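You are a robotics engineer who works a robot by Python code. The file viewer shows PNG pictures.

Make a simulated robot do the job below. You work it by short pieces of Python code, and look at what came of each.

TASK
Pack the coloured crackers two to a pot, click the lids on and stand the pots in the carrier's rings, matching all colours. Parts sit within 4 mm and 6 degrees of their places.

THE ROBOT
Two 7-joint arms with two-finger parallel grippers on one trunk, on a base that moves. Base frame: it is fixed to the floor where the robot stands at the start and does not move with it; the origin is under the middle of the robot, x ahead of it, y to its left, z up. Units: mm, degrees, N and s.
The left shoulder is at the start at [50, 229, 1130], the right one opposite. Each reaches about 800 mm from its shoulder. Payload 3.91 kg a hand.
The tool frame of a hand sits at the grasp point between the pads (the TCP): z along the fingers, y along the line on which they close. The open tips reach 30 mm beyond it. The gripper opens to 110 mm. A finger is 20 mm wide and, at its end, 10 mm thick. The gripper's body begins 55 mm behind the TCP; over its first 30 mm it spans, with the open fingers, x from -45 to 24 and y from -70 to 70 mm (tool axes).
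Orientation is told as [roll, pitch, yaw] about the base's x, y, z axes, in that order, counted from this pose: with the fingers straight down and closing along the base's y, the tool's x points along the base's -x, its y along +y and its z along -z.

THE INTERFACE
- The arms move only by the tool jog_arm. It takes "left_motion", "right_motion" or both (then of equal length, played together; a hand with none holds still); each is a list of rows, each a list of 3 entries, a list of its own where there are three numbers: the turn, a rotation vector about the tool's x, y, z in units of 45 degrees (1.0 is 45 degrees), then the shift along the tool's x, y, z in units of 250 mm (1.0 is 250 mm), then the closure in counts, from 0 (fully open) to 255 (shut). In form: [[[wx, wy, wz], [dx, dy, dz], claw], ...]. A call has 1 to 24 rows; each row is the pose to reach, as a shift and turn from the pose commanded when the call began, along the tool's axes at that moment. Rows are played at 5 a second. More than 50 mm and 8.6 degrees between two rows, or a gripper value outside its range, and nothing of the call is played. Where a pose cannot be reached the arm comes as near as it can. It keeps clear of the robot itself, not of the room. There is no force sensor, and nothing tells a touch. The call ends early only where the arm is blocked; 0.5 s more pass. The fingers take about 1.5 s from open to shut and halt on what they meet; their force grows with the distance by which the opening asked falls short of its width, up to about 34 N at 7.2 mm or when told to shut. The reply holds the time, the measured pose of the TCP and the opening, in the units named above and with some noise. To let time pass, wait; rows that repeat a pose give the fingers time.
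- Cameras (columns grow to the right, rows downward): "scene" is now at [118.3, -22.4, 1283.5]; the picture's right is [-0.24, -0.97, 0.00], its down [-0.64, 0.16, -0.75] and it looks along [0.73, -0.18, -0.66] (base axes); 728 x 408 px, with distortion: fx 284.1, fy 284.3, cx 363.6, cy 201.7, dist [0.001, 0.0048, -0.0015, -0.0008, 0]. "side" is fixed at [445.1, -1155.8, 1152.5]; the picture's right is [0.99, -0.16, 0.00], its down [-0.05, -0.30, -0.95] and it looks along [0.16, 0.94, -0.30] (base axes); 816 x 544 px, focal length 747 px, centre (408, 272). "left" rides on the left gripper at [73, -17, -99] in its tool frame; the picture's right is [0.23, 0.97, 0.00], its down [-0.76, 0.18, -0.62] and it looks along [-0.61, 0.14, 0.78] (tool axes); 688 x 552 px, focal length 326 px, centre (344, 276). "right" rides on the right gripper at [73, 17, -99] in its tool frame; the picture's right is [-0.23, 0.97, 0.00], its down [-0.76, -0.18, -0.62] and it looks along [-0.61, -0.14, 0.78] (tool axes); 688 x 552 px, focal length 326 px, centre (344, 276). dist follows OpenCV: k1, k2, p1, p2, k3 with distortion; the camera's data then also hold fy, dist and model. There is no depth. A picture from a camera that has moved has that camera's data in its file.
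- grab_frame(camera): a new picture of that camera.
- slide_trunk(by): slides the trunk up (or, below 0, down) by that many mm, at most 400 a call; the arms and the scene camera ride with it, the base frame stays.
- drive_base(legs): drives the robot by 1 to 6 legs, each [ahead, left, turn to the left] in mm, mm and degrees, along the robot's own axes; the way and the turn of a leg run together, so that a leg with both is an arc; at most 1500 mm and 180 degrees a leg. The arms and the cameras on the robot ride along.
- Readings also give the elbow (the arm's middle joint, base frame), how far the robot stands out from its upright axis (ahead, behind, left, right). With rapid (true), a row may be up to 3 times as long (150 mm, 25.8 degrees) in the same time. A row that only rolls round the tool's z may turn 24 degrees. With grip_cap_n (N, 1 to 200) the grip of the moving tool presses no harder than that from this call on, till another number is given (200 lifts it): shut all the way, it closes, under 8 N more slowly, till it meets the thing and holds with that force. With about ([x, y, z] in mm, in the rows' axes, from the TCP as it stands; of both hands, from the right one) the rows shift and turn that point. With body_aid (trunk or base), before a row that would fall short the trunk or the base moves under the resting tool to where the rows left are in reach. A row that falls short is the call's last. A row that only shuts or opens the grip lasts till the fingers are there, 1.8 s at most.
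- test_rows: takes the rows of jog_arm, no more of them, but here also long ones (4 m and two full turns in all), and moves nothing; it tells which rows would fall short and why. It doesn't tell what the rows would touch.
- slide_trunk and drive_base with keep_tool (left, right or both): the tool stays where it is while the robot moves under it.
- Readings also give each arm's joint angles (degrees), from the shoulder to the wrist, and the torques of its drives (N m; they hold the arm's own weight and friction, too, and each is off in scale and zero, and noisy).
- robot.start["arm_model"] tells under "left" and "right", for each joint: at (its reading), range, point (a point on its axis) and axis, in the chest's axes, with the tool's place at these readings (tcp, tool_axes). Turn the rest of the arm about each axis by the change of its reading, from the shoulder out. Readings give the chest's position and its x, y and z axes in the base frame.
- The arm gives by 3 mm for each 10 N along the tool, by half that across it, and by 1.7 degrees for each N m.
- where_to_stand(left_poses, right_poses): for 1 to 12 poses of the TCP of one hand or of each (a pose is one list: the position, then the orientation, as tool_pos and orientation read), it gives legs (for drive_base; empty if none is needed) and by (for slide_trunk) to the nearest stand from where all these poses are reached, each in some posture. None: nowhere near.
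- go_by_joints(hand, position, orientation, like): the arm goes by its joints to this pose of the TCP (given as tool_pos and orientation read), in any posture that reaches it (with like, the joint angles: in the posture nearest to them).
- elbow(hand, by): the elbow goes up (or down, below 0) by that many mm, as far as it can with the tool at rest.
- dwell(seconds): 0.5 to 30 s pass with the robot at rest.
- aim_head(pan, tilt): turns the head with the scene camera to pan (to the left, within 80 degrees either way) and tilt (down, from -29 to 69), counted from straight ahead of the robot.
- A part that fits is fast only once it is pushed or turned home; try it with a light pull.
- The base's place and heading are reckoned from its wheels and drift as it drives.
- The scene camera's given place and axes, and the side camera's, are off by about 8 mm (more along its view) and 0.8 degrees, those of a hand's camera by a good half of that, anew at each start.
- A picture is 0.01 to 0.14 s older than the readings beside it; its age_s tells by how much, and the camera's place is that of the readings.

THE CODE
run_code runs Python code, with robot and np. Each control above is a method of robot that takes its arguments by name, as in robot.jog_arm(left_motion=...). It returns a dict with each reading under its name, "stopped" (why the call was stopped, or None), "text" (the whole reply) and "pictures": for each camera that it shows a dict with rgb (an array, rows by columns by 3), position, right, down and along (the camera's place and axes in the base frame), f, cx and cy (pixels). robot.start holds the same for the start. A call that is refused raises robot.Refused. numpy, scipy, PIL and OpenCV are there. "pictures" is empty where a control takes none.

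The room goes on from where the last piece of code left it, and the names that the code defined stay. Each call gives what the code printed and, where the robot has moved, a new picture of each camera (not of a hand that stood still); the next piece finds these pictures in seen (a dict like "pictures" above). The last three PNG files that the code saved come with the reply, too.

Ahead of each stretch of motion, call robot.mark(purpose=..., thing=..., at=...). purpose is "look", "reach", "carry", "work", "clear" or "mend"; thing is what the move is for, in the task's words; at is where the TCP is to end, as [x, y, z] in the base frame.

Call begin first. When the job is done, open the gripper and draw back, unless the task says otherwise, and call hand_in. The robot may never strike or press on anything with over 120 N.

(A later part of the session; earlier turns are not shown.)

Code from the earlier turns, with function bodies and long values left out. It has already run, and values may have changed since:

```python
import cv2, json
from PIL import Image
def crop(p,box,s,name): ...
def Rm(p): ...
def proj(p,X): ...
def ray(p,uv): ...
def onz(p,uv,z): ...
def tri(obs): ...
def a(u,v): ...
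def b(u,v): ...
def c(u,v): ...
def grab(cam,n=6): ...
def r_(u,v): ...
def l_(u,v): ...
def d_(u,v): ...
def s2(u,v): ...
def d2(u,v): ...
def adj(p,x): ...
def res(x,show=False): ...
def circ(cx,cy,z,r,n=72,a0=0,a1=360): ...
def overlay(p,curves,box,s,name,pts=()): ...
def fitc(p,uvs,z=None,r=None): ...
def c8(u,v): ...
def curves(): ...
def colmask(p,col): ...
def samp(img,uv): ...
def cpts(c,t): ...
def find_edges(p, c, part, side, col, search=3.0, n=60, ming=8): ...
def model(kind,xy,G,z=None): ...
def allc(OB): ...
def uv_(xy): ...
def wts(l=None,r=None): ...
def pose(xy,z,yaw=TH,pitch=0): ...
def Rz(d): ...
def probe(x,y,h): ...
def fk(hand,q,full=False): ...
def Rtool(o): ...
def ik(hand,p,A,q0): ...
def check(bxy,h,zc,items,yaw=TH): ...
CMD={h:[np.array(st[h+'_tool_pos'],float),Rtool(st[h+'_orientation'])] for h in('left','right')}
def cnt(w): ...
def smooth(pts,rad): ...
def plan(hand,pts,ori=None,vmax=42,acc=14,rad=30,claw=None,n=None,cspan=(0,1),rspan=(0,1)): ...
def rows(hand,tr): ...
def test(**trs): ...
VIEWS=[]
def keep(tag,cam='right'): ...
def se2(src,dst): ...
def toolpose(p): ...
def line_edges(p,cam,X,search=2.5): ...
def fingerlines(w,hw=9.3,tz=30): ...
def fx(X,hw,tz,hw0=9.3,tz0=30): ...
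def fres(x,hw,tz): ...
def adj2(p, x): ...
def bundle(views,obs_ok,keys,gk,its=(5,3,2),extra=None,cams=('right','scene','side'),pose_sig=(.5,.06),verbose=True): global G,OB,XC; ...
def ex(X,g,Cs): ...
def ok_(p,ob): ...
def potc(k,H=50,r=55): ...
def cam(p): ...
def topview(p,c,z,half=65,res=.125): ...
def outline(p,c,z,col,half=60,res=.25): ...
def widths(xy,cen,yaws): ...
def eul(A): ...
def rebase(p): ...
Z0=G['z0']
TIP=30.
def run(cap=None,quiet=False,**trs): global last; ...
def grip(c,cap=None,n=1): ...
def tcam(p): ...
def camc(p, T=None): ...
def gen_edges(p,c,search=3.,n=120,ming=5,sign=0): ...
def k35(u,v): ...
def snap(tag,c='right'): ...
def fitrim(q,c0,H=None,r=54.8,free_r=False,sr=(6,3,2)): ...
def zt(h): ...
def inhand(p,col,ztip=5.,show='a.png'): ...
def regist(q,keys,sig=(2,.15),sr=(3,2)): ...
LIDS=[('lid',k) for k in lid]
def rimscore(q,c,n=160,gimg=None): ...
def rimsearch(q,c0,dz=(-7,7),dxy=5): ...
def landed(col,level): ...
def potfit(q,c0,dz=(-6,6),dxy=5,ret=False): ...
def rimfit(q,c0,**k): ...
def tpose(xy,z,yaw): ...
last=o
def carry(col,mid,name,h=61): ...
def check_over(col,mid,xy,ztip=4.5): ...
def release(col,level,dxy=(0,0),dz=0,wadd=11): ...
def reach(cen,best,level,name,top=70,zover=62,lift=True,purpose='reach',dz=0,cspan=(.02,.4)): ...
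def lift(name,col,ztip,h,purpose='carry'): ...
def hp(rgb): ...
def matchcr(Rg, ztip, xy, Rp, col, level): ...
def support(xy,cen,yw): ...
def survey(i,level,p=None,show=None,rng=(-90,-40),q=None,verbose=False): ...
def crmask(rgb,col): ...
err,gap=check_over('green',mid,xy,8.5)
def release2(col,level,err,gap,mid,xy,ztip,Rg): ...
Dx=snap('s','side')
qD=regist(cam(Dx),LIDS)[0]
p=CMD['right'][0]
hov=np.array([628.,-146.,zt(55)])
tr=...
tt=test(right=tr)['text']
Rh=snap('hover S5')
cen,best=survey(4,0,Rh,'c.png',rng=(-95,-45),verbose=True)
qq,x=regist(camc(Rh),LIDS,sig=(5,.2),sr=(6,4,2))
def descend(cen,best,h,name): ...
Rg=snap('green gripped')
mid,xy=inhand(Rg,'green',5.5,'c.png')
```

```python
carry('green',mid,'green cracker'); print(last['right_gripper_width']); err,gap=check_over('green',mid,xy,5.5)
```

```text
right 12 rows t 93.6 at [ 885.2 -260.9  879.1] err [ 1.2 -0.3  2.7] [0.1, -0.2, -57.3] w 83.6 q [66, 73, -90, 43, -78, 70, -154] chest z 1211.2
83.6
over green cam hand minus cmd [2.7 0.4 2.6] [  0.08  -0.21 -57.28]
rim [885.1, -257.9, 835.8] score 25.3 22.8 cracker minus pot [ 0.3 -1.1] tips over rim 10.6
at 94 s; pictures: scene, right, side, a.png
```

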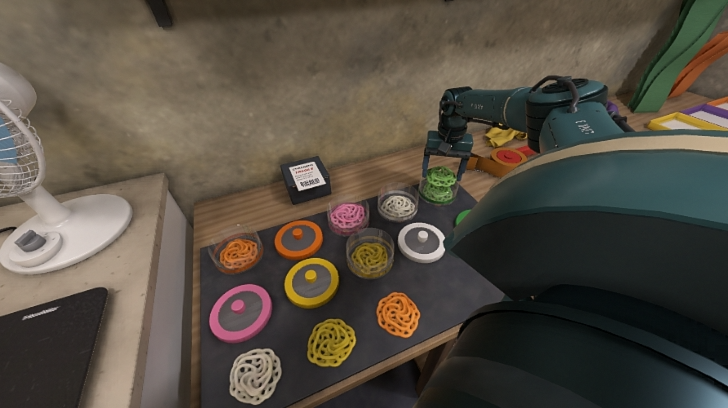

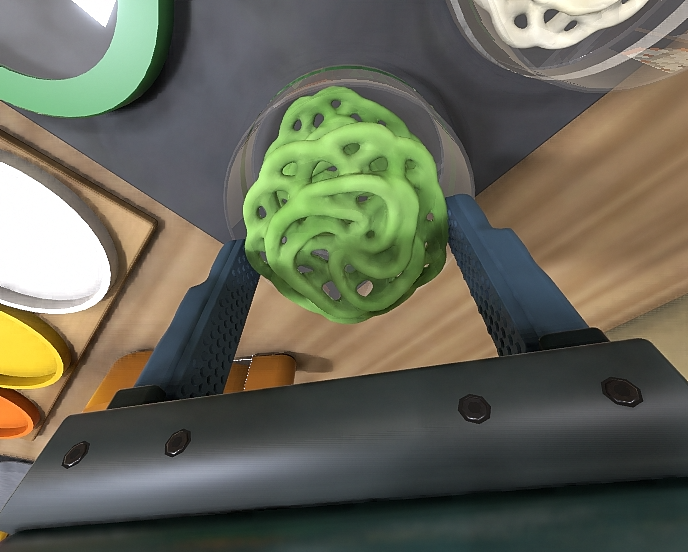

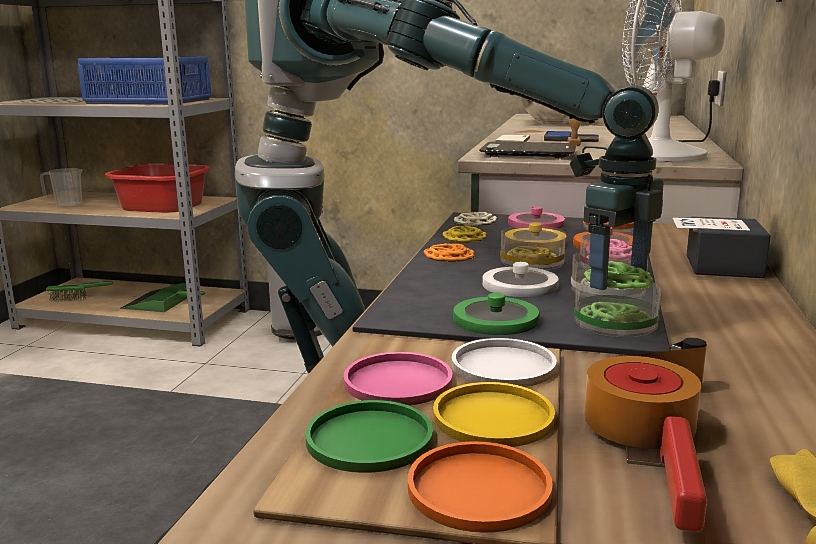

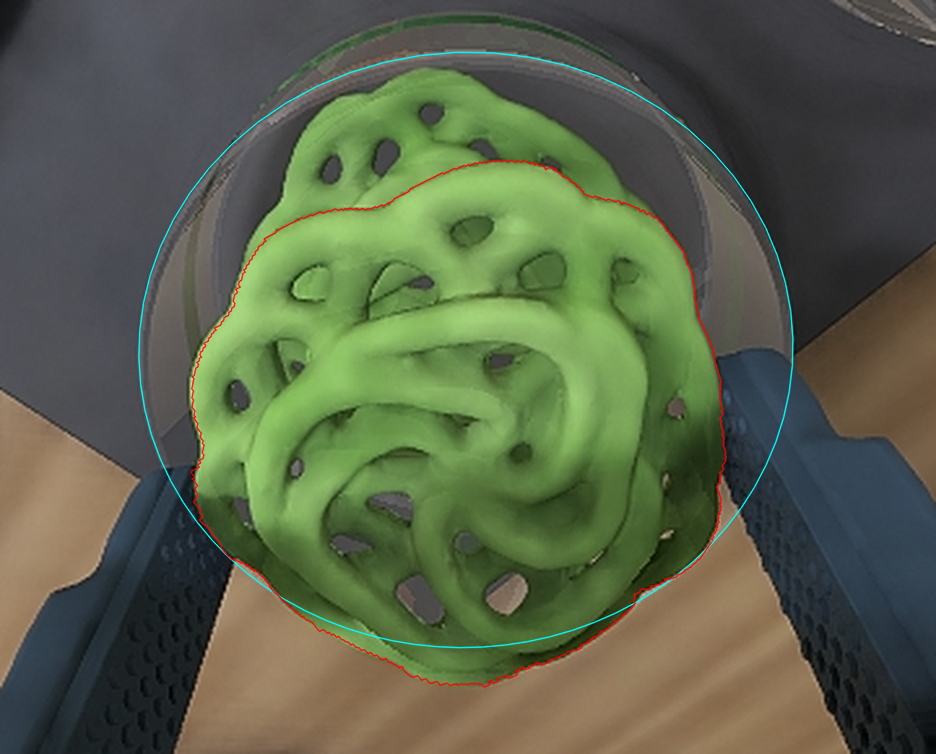

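```python
Rp=release2('green',1,err-[0.1,-.6],gap-1.2,mid,xy,5.5,Rg)
Sx=snap('sc','scene'); cen,best=survey(2,0,Sx,'c.png',verbose=True)
```

```text
over green cam hand minus cmd [1.8 1.5 0.6] [ 3.000e-02 -2.200e-01 -5.719e+01]
rim [885.9, -258.8, 837.1] score 28.2 23.1 cracker minus pot [-0.8  0.2] tips over rim 2.9
right 1 rows t 94.8 at [ 883.9 -259.2  871.1] err [0.  0.9 1.1] [0.0, -0.2, -57.3] w 94.8 q [65, 73, -90, 43, -77, 69, -155] chest z 1211.2
landed green cam hand minus cmd [1.8 1.6 0.6] [ 4.00e-02 -2.30e-01 -5.72e+01]
rim [885.9, -258.9, 837.0] score 35.4 landed off centre [-1.7  0.5] r 44.6 circle [-2.6 -0.7] 49.6
match score,turn,dz,offset x,y [ 0.77  1.    2.   -1.75  1.  ] at nominal height [ 0.77  1.    0.   -1.5   0.25]
-95.0 [91.8 -0.7 -5.4 -9.3  0. ]
-90.0 [91.7 -0.2 -2.9 -6.3  0. ]
-85.0 [91.3  0.2 -0.4 -8.3  0. ]
-80.0 [ 90.4   0.5   2.2 -10.2   0.4]
-75.0 [ 89.1   0.9   4.7 -12.5   0.6]
-70.0 [88.2  0.8  6.7  3.5  0. ]
-65.0 [87.9  0.2  3.8  1.7  0.1]
-60.0 [88.   0.2  0.2 -0.5  0. ]
-55.0 [87.8  0.2  1.1 -1.5  0. ]
-50.0 [87.9  0.   2.2  6.9  0. ]
-45.0 [88.1 -0.3  3.1  3.6  0. ]
-40.0 [88.  -0.6 -1.7  0.3  0. ]
-35.0 [88.3 -0.2 -7.9 -2.8  0.1]
stack 2 orange centre [739.5 112.5] r 45.2 yaw -57.5 width,off,contacts,miss [87.9  0.2  0.4 -2.1  0. ]
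at 95 s; pictures: scene, right, side, a.png, b.png, c.png
```

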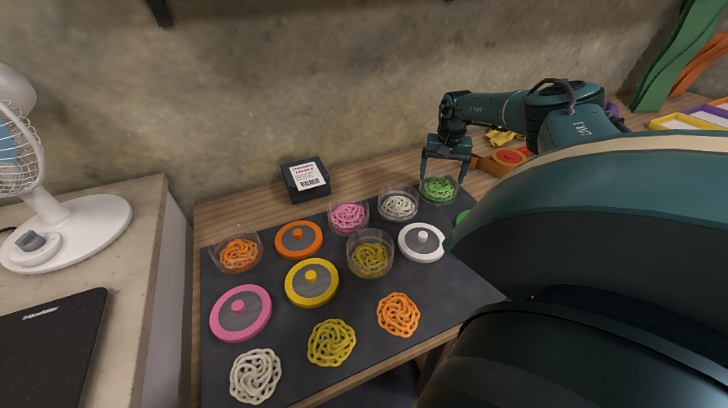

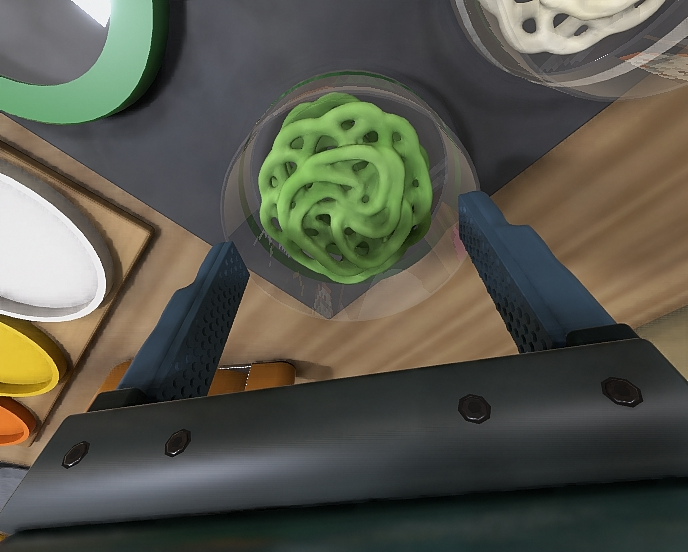

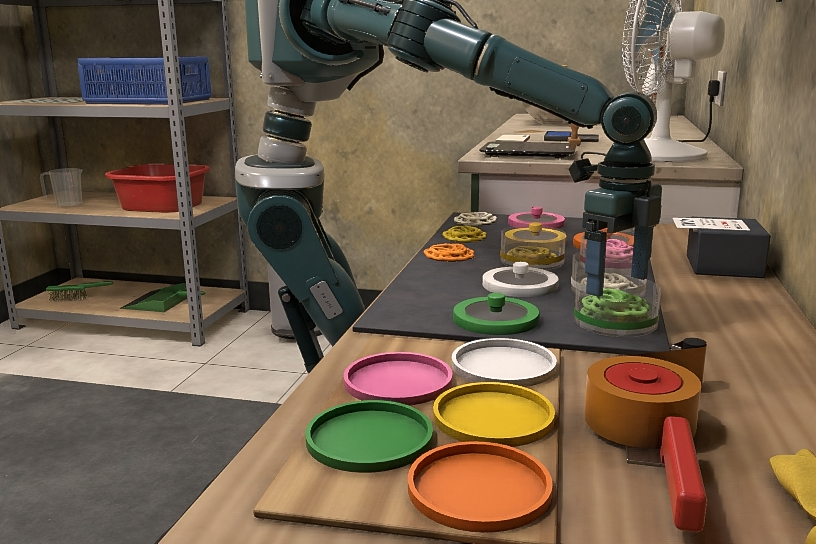

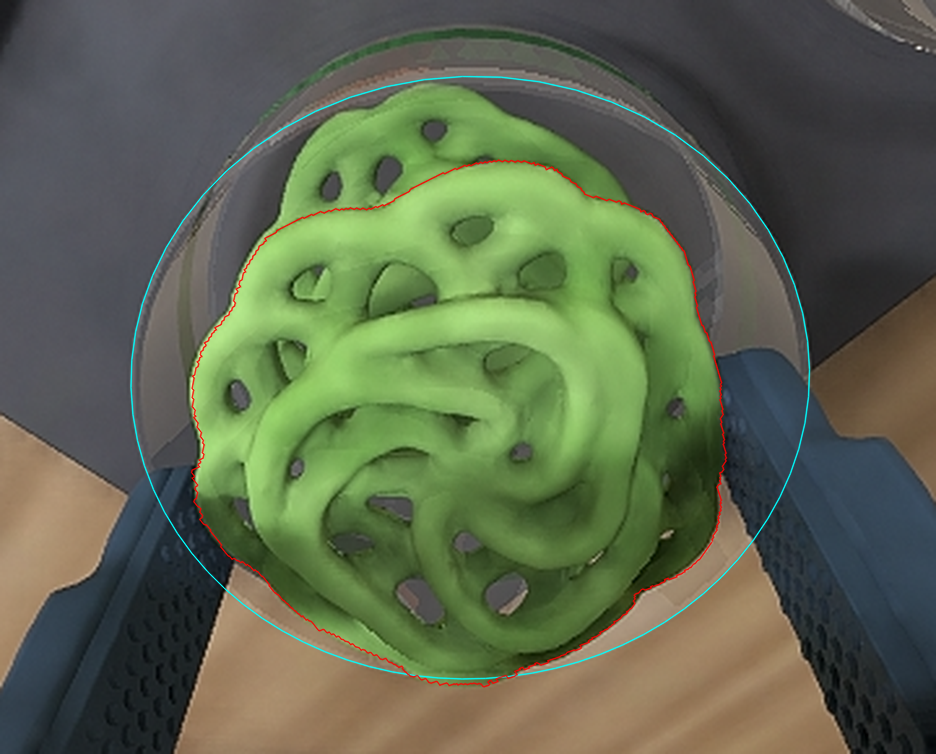

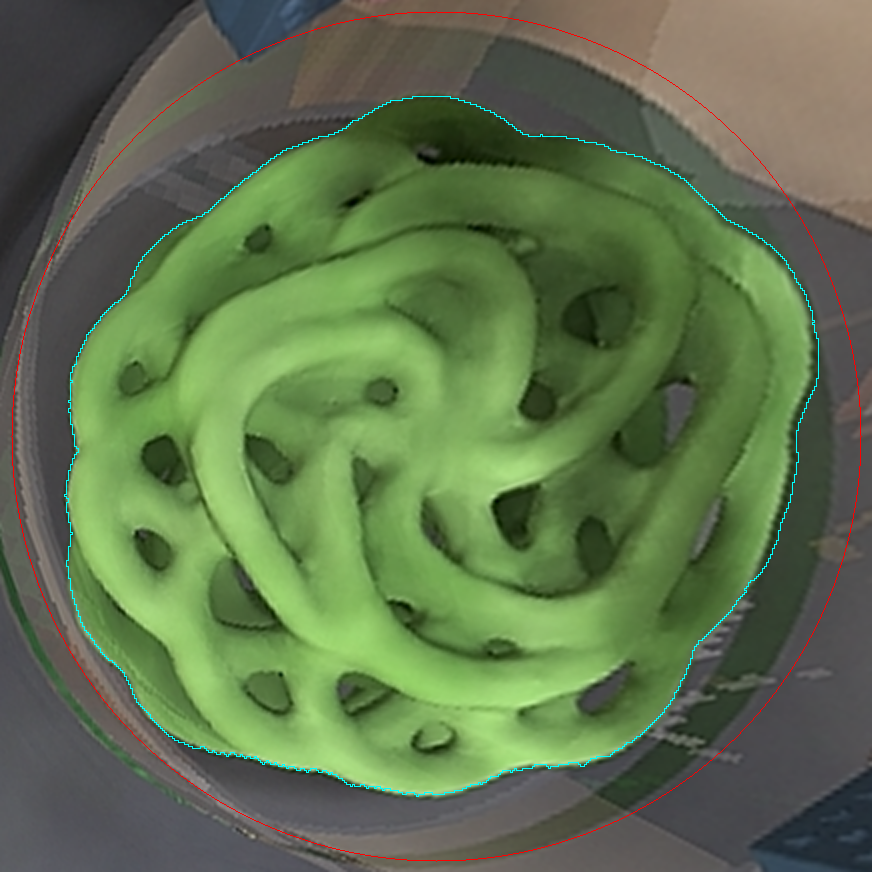

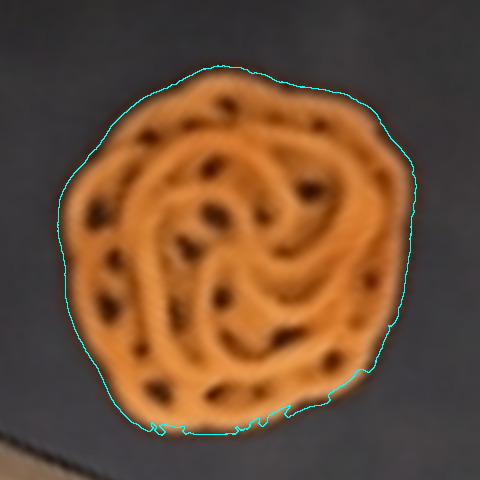

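```python
reach(cen-[.3,1.5],best,0,'orange cracker',top=72,zover=64)
Rg=snap('orange gripped'); mid,xy=inhand(Rg,'orange',5.5,'c.png'); print(np.round(support(xy,np.zeros(2),best[0]),1))
```

```text
right 16 rows t 99.7 at [740.  111.6 819.6] err [0.6 0.5 3.3] [0.0, -0.3, -57.3] w 85.2 q [58, 80, -106, 131, -130, 60, -60] chest z 1211.6
orange gripped cam hand minus cmd [2.  1.7 2.5] [ -0.15  -0.26 -57.28]
in hand: centroid [-0.7  1. ] r 43.5 circle -3.2 -1.7 47.6 max r from mid 48.1
[86.  -0.3 -3.6  3.8  0. ]
at 100 s; pictures: scene, right, side, c.png
```

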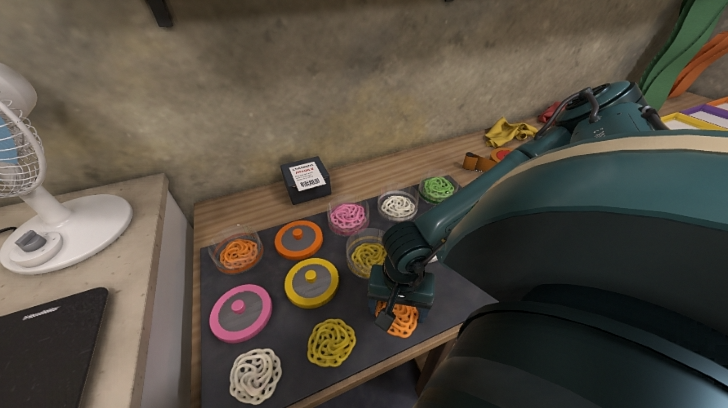

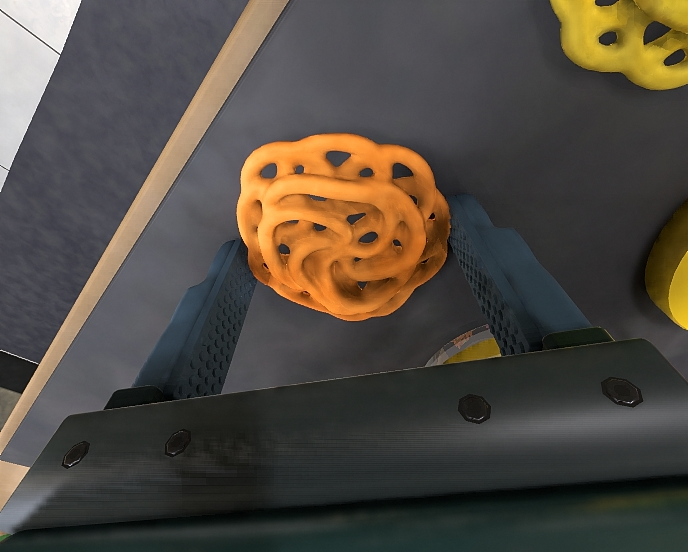

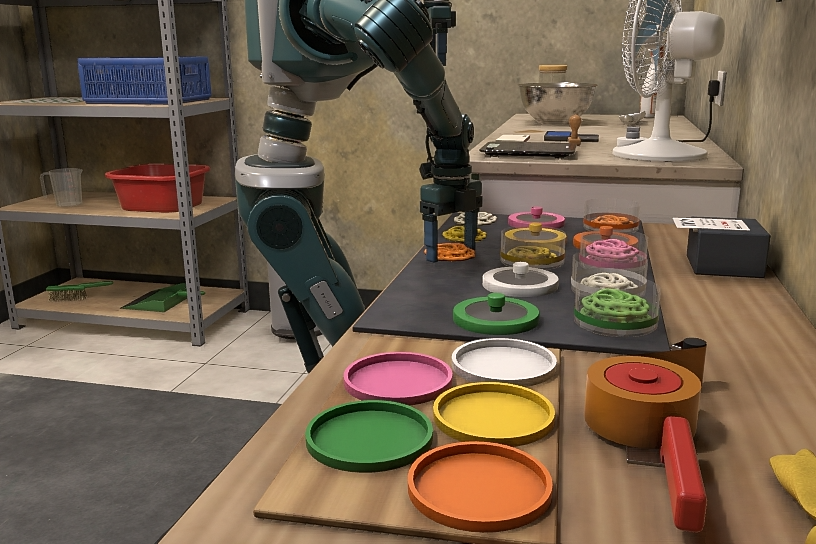

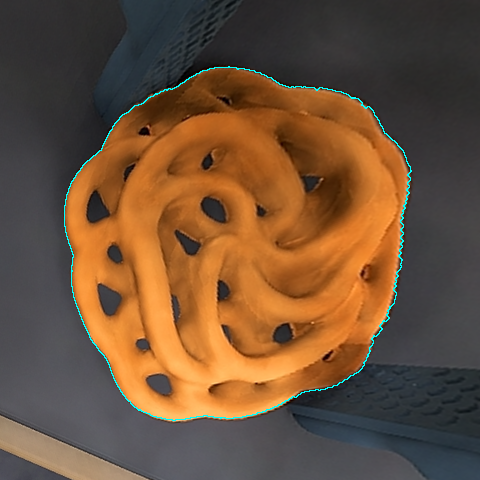

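```python
Rg0=Rg; Rg=lift('orange cracker','orange',5,26); mid,xy=inhand(Rg,'orange',4.5,'c.png')
a1=topview(tcam(Rg0),[0,0],-25,55,.25); a2=topview(tcam(Rg),[0,0],-25,55,.25)
Image.fromarray(np.dstack([a1[...,0],a2[...,0],a2[...,0]])).save('a.png')
```

```text
right 4 rows t 101.0 at [739.5 111.7 843.2] err [0.1 0.6 0.6] [0.2, -0.2, -57.4] w 84.9 q [59, 84, -103, 135, -127, 63, -61] chest z 1211.6
lifted cam hand minus cmd [ 0.9  0.8 -0. ] [  0.14  -0.26 -57.24]
in hand: centroid [-0.3  0.6] r 43.8 circle -2.8 -2.3 48.0 max r from mid 48.4
at 101 s; pictures: scene, right, side, c.png, a.png
```

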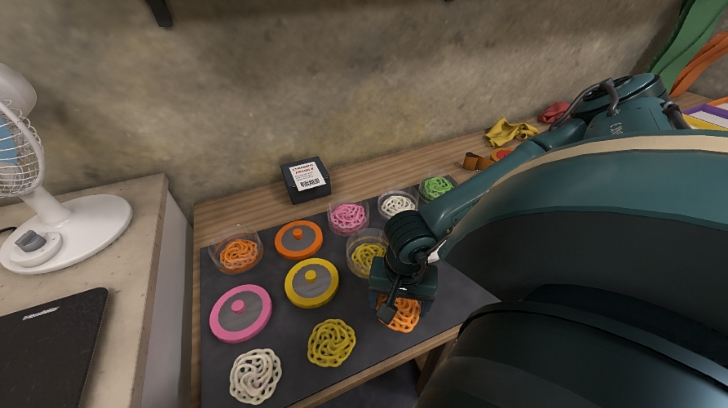

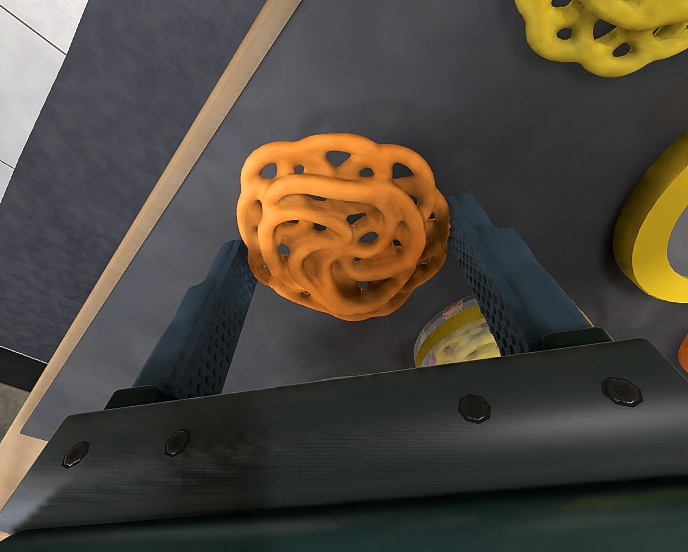

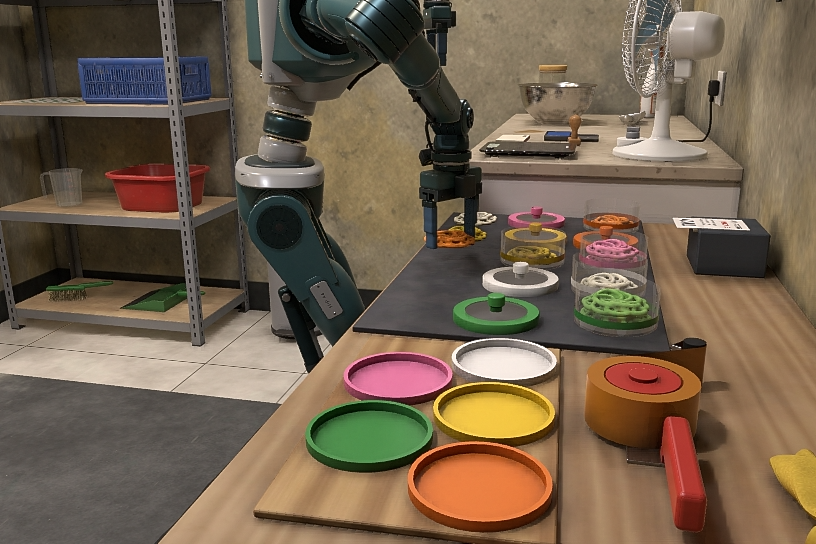

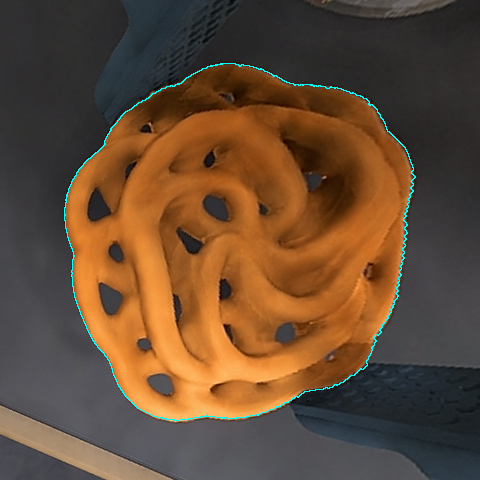

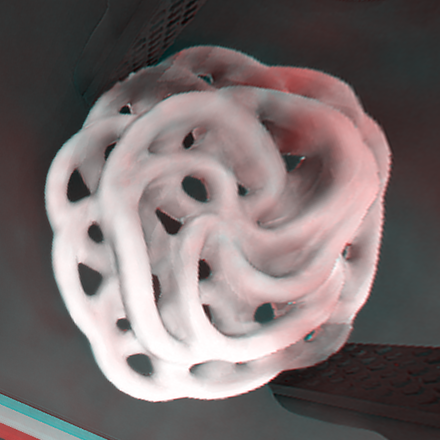

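```python
carry('orange',mid,'orange cracker'); err,gap=check_over('orange',mid,xy,4.5)
```

```text
right 14 rows t 104.3 at [1107.8  258.   877.8] err [-1.1  2.   2. ] [0.2, -0.2, -57.3] w 84.9 q [75, 17, -90, 45, -98, 77, -93] chest z 1211.9
over orange cam hand minus cmd [0.7 2.4 1.7] [  0.25  -0.25 -57.22]
rim [1107.4, 255.8, 837.1] score 26.8 23.9 cracker minus pot [0.7 0.1] tips over rim 8.6
at 104 s; pictures: scene, right, side, a.png
```

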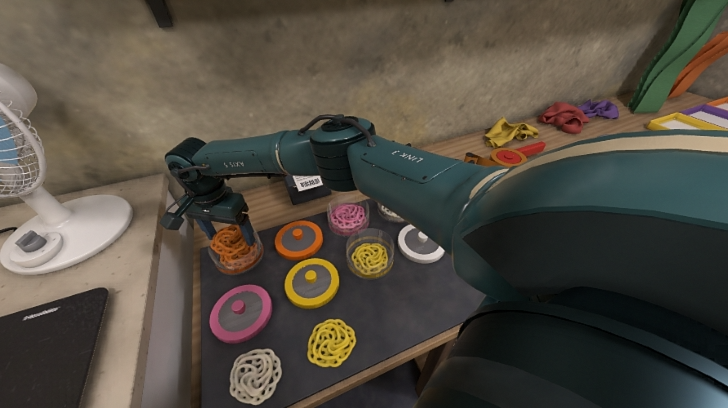

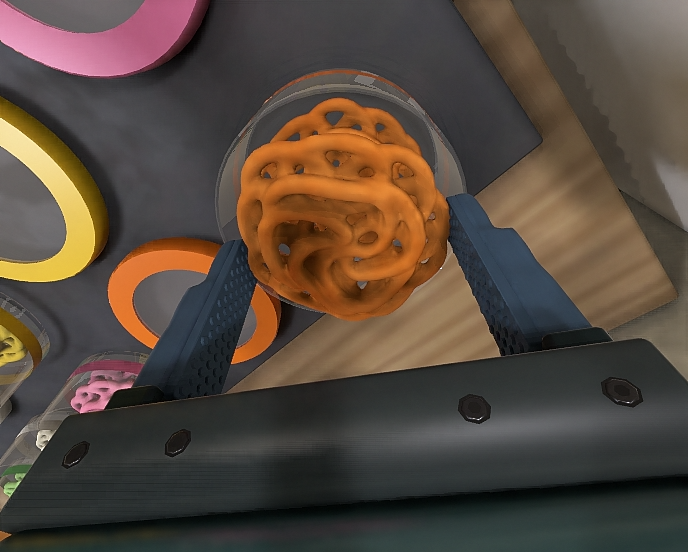

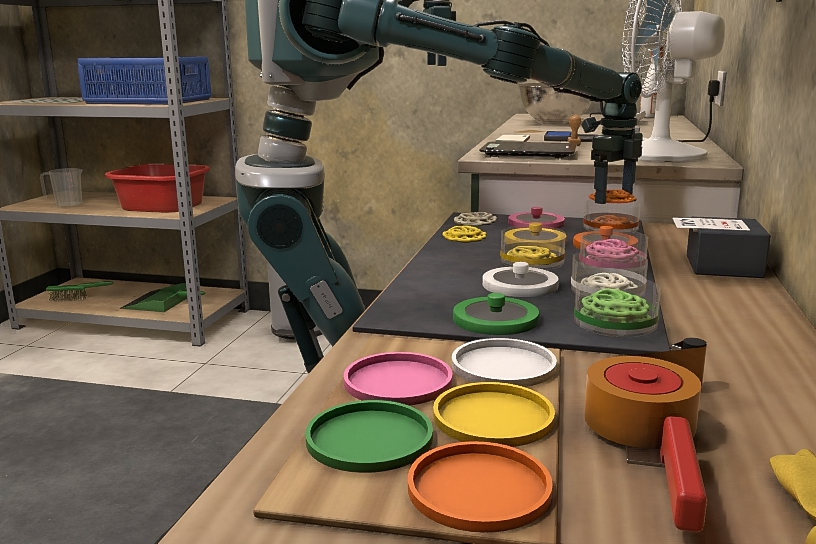

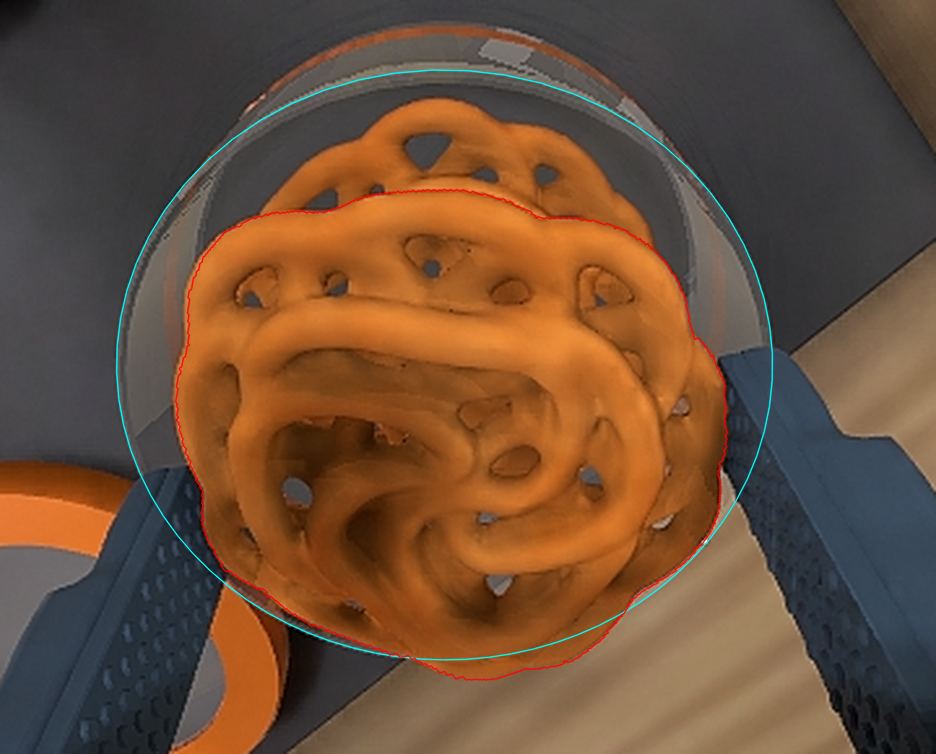

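```python
Rp=release2('orange',1,err,gap,mid,xy,4.5,Rg)
Sx=snap('sc','scene'); cen,best=survey(0,0,Sx,'c.png',rng=(-75,-35),verbose=True)
```

```text
over orange cam hand minus cmd [1.2 3.3 1.3] [  0.21  -0.26 -57.19]
rim [1107.6, 255.8, 837.0] score 28.6 23.0 cracker minus pot [-0.2  0. ] tips over rim 3.2
right 1 rows t 105.7 at [1106.8  257.3  873.2] err [-1.4  1.4  3.1] [0.2, -0.2, -57.4] w 96.1 q [75, 17, -90, 45, -98, 77, -93] chest z 1211.9
landed orange cam hand minus cmd [1.3 3.3 1.2] [  0.22  -0.27 -57.18]
rim [1107.7, 255.8, 837.2] score 35.7 landed off centre [-0.   1.4] r 44.4 circle [-1.9 -1.1] 47.9
match score,turn,dz,offset x,y [ 0.75  1.   -2.    0.    0.5 ] at nominal height [ 0.74  1.    0.   -0.25  1.25]
-80.0 [95.4  1.2 -0.9 -5.8  0. ]
-75.0 [94.8  1.5  1.5 -7.7  0. ]
-70.0 [93.8  1.8  4.4 -9.4  0.1]
-65.0 [92.4  1.9  7.4 -4.   0.3]
-60.0 [92.   1.4 10.4  6.2  0.4]
-55.0 [91.4  0.6 13.1  3.9  0.9]
-50.0 [90.4 -0.1  9.6  1.6  0.2]
-45.0 [89.9 -0.4  5.2 -0.7  0. ]
-40.0 [89.3 -0.6  6.6 -2.9  0. ]
-35.0 [88.2 -0.8  7.3 -5.2  0. ]
-30.0 [87.  -0.8  3.2 -7.5  0. ]
stack 0 white centre [850.8 366.4] r 44.3 yaw -42.5 width,off,contacts,miss [89.6 -0.5  5.9 -1.7  0. ]
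at 106 s; pictures: scene, right, side, a.png, b.png, c.png
```

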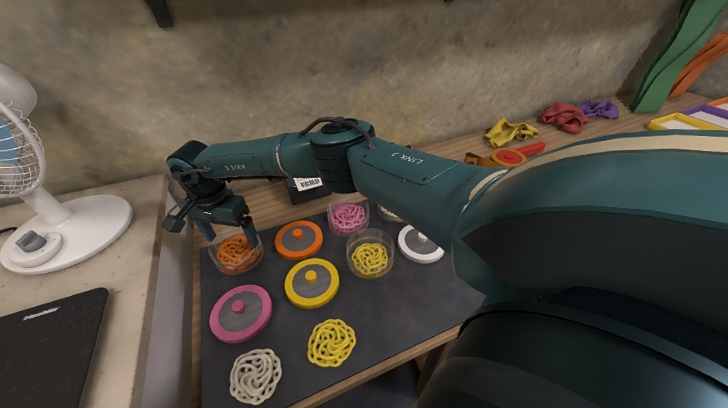

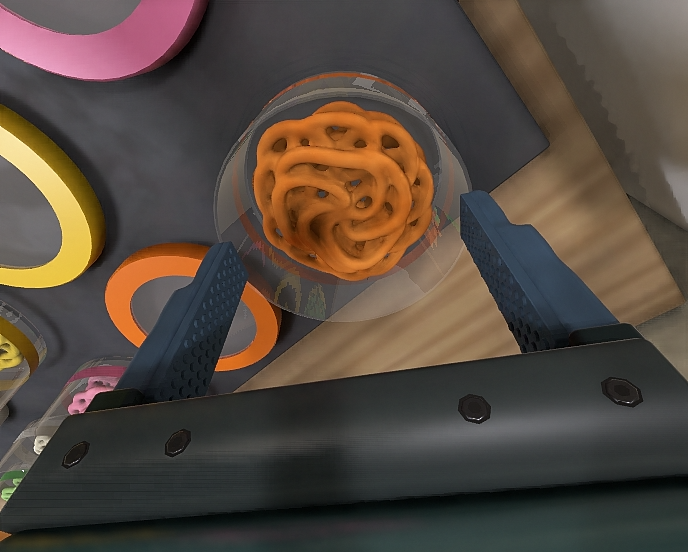

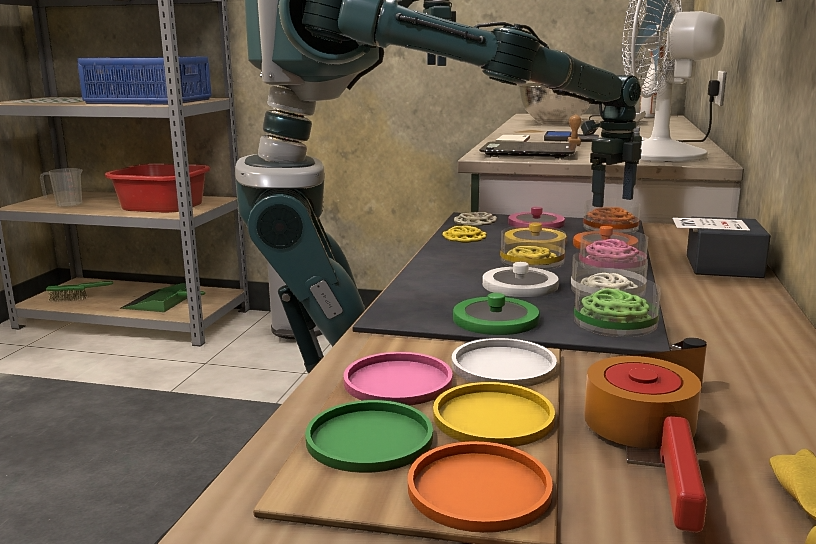

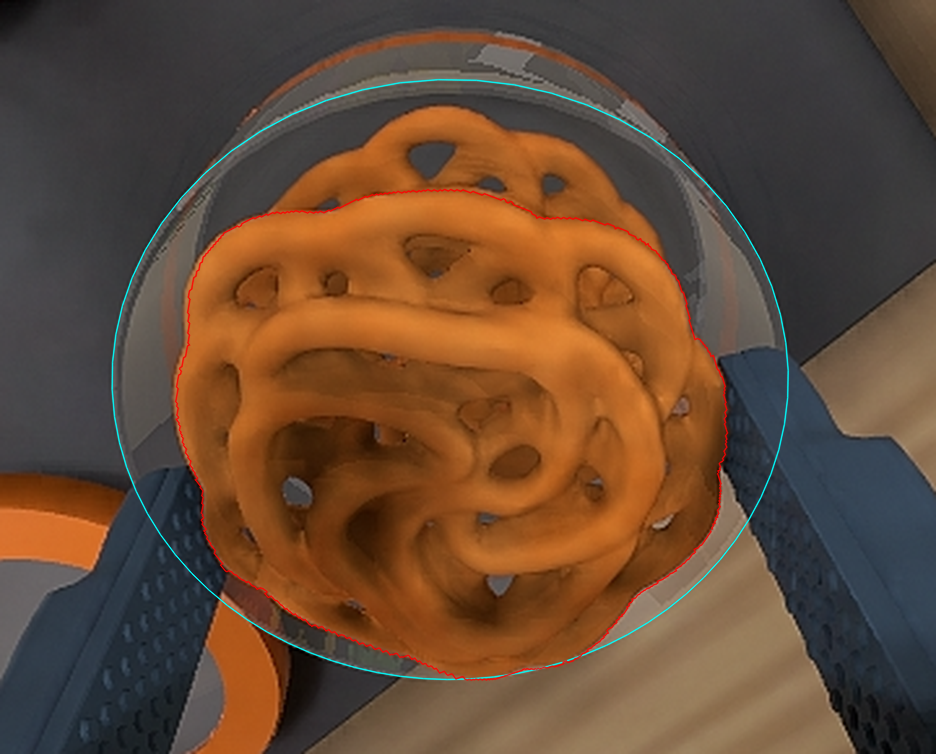

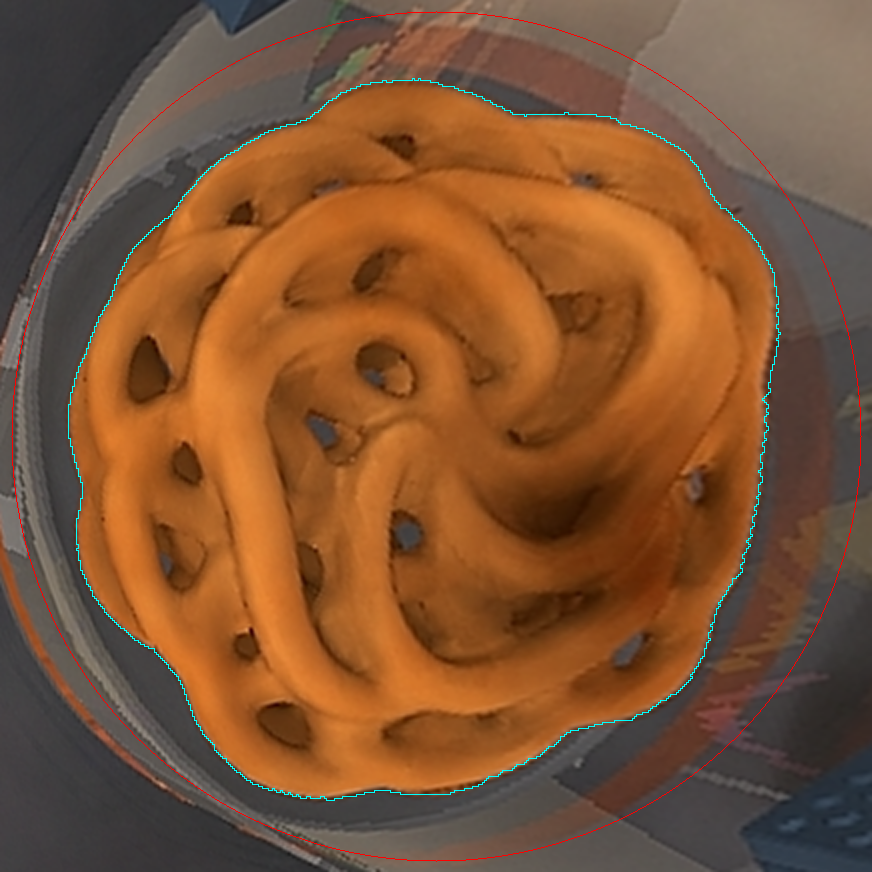

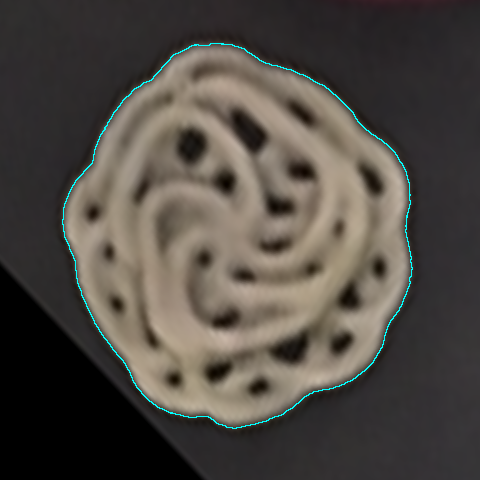

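```python
reach(cen-[.3,1.5]+[1.1,-1.],best,0,'white cracker',top=70,zover=58,dz=.3)
Rg=snap('white gripped'); mid,xy=inhand(Rg,'white',5.,'c.png'); print(np.round(support(xy,np.zeros(2),best[0]),1))
```

```text
right 13 rows t 109.8 at [850.6 364.4 819. ] err [-0.6  0.8  2.4] [0.0, -0.2, -42.3] w 88.6 q [67, 26, -103, 106, -117, 75, -51] chest z 1209.6
white gripped cam hand minus cmd [0.9 1.6 1.4] [ 4.000e-02 -2.400e-01 -4.222e+01]
in hand: centroid [-1.8  1.1] r 43.0 circle 0.0 4.6 47.4 max r from mid 49.1
[86.2 -0.5  5.5 -2.5  0. ]
at 110 s; pictures: scene, right, side, c.png
```

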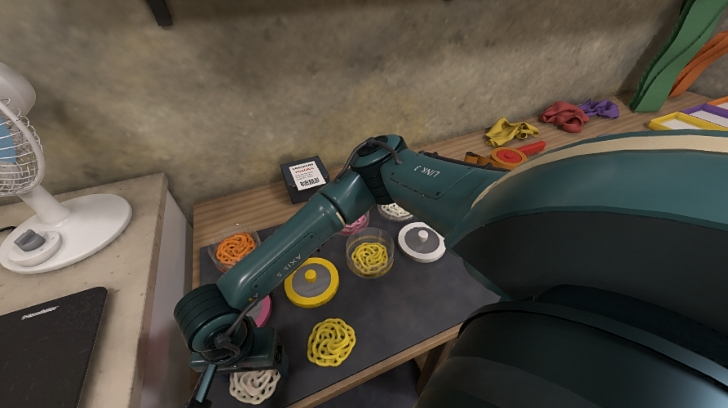

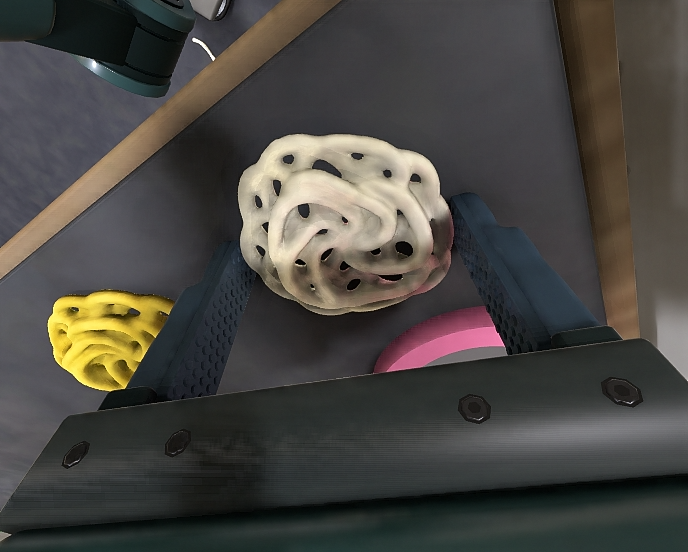

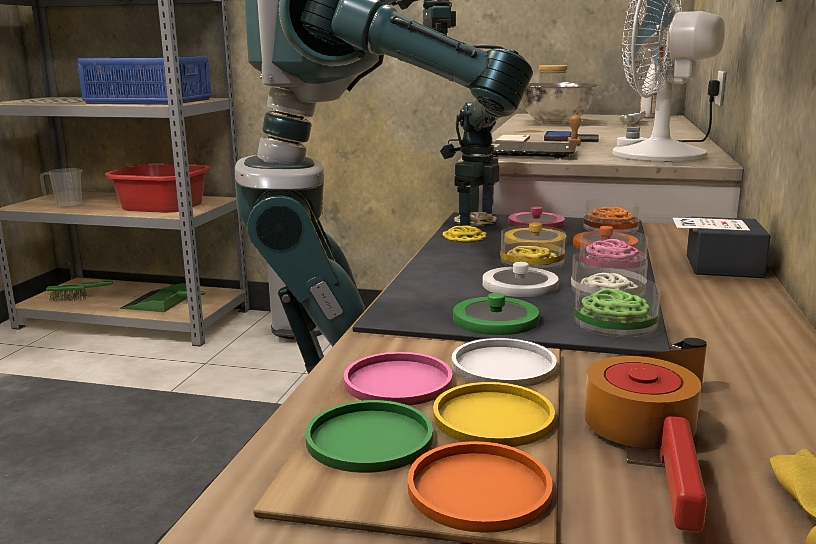

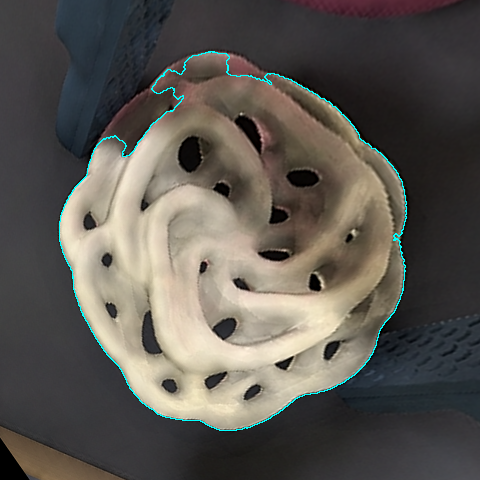

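```python
_crm3=crmask
def crmask(rgb,col):
    if col!='white': return _crm3(rgb,col)
    f=rgb.astype(float); return (f.max(2)>140)|((f[...,0]>50)&(f[...,0]-f[...,2]>7))
mid,xy=inhand(Rg,'white',5.,'c.png'); print(np.round(support(xy,np.zeros(2),best[0]),1))
carry('white',mid,'white cracker'); err,gap=check_over('white',mid,xy,5)
```

```text
in hand: centroid [-0.5  1.6] r 43.8 circle 0.1 4.2 47.5 max r from mid 48.3
[87.9  0.3  2.6 -2.5  0. ]
right 17 rows t 113.7 at [ 932.1 -130.8  877.8] err [-0.1  0.5  1.7] [0.0, -0.2, -42.3] w 87.5 q [73, 74, -95, 71, -87, 68, -140] chest z 1211.4
over white cam hand minus cmd [0.5 3.3 1.9] [  0.06  -0.26 -42.26]
rim [933.2, -129.5, 837.2] score 33.7 27.5 cracker minus pot [-1.4  0.3] tips over rim 8.9
at 114 s; pictures: scene, right, side, c.png, a.png
```

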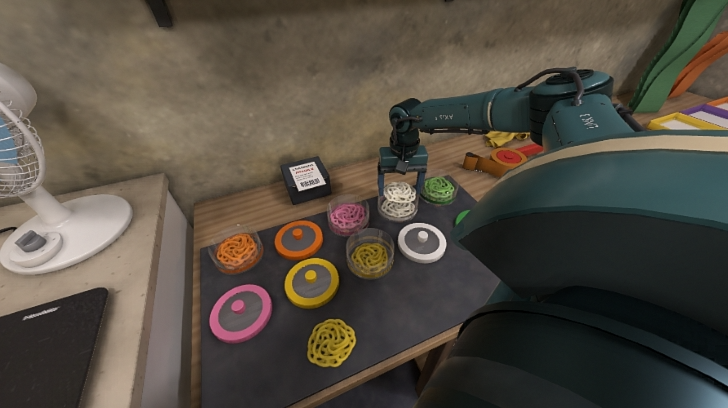

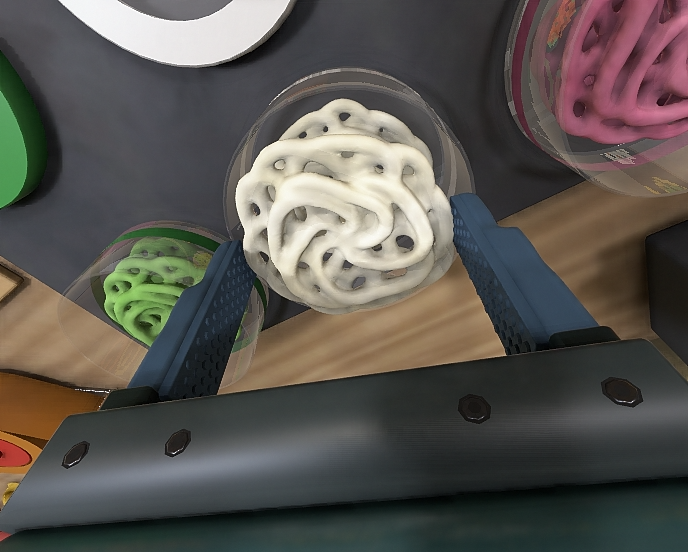

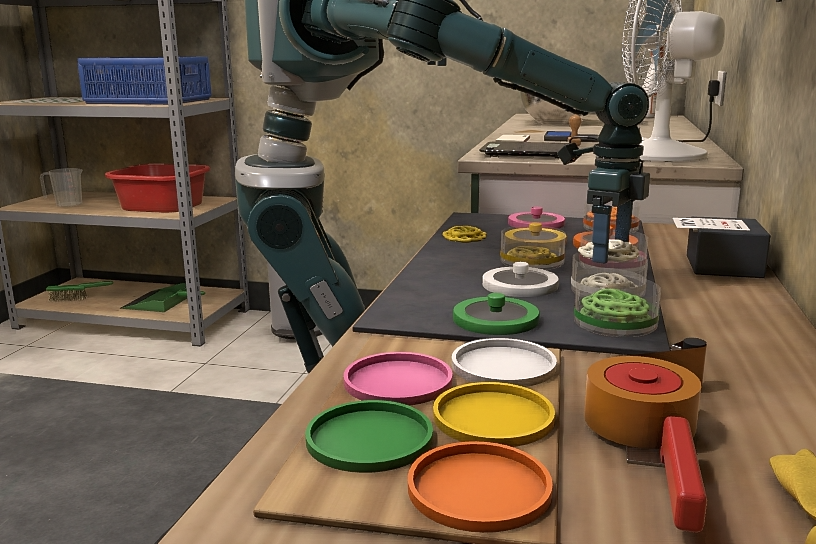

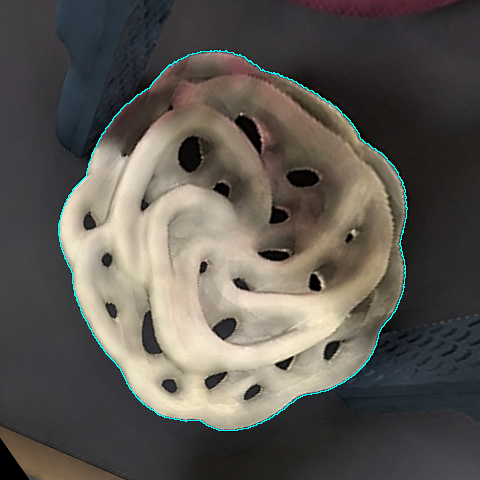

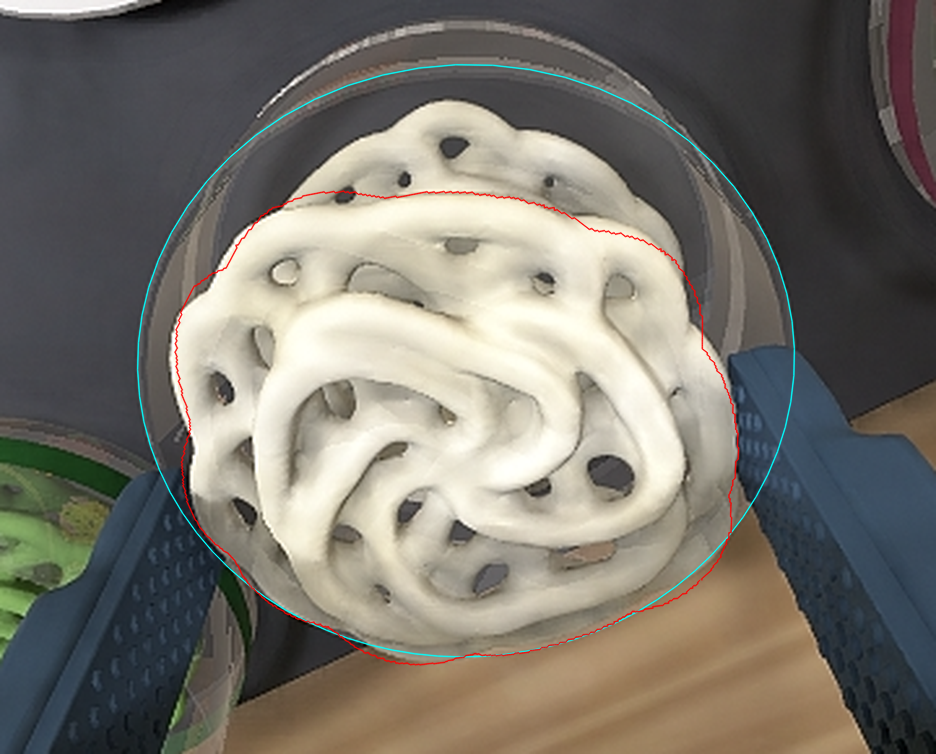

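```python
def slip(Rg,Rn_,ztip,xy):
    M_=cv2.moments(xy.astype(np.float32)); c0=np.array([M_['m10'],M_['m01']])/M_['m00']
    Tm=hp(topview(tcam(Rg),c0,-TIP+ztip,46,.25)); I=hp(topview(tcam(Rn_),c0,-TIP+ztip,52,.25))
    g=np.arange(-46,46,.25); mk=(np.hypot(g[:,None],g[None])<40).astype(np.float32); best=(-9,)
    for an in np.arange(-10,10.1,.5):
        r=cv2.matchTemplate(I,cv2.warpAffine(Tm,cv2.getRotationMatrix2D((184,184),an,1),Tm.shape),cv2.TM_CCORR_NORMED,mask=mk); _,mx,_,loc=cv2.minMaxLoc(r)
        if mx>best[0]: best=(mx,an,-(loc[1]-24)*.25,-(loc[0]-24)*.25)
    print('slip: score,turn,dx,dy',np.round(best,2)); d=np.array(best[2:])
    return d,(xy-c0)@Rz(best[1])[:2,:2].T+c0+d
d,xy2=slip(Rg,VIEWS[-1],5,xy)
assert np.linalg.norm(d)<3
Rp=release2('white',1,err+d,gap,mid+d,xy2,5,VIEWS[-1])
Sx=snap('sc','scene'); cen,best=survey(1,0,Sx,'c.png',rng=(-90,-35),verbose=True)
```

```text
slip: score,turn,dx,dy [ 0.68  6.   -0.5   0.5 ]
over white cam hand minus cmd [-0.1  2.8  0.4] [-1.000e-02 -1.900e-01 -4.227e+01]
rim [932.6, -129.9, 836.7] score 34.8 27.1 cracker minus pot [0.6 0.4] tips over rim 3.5
right 1 rows t 115.1 at [ 932.9 -131.9  872.7] err [-1.2  0.2  2.5] [0.0, -0.2, -42.3] w 98.8 q [72, 73, -95, 70, -87, 67, -141] chest z 1211.4
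landed white cam hand minus cmd [-0.   2.7  0.2] [-1.000e-02 -1.800e-01 -4.227e+01]
rim [932.4, -129.6, 837.2] score 42.3 landed off centre [ 1.8 -2.2] r 47.7 circle [-0.  0.] 51.5
match score,turn,dz,offset x,y [ 0.76  1.    0.   -0.25 -0.25] at nominal height [ 0.76  1.    0.   -0.25 -0.25]
-95.0 [88.5  1.1 -2.8 -5.   0.3]
-90.0 [88.5  1.3 -0.3  0.9  0. ]
-85.0 [88.5  1.3  2.1  0.8  0. ]
-80.0 [88.2  1.1  4.7  0.6  0. ]
-75.0 [87.7  0.8  6.7  6.7  0. ]
-70.0 [88.2 -0.2  8.4 12.6  0.7]
-65.0 [88.5 -1.1  3.3 10.6  0.5]
-60.0 [89.5 -1.4 -4.2  8.4  0.1]
-55.0 [90.5 -1.6 -3.8  6.3  0. ]
-50.0 [91.3 -1.6 -4.3  4.   0. ]
-45.0 [92.  -1.6 -3.3  1.7  0. ]
-40.0 [ 92.6  -1.3 -10.1  -0.7   0.2]
-35.0 [ 93.6  -0.6 -13.2  -0.2   1. ]
-30.0 [ 94.8  -0.1 -10.7   4.6   0.4]
stack 1 yellow centre [795.6 240.4] r 45.1 yaw -87.5 width,off,contacts,miss [88.5  1.3  0.9  0.8  0. ]
at 115 s; pictures: scene, right, side, a.png, b.png, c.png
```

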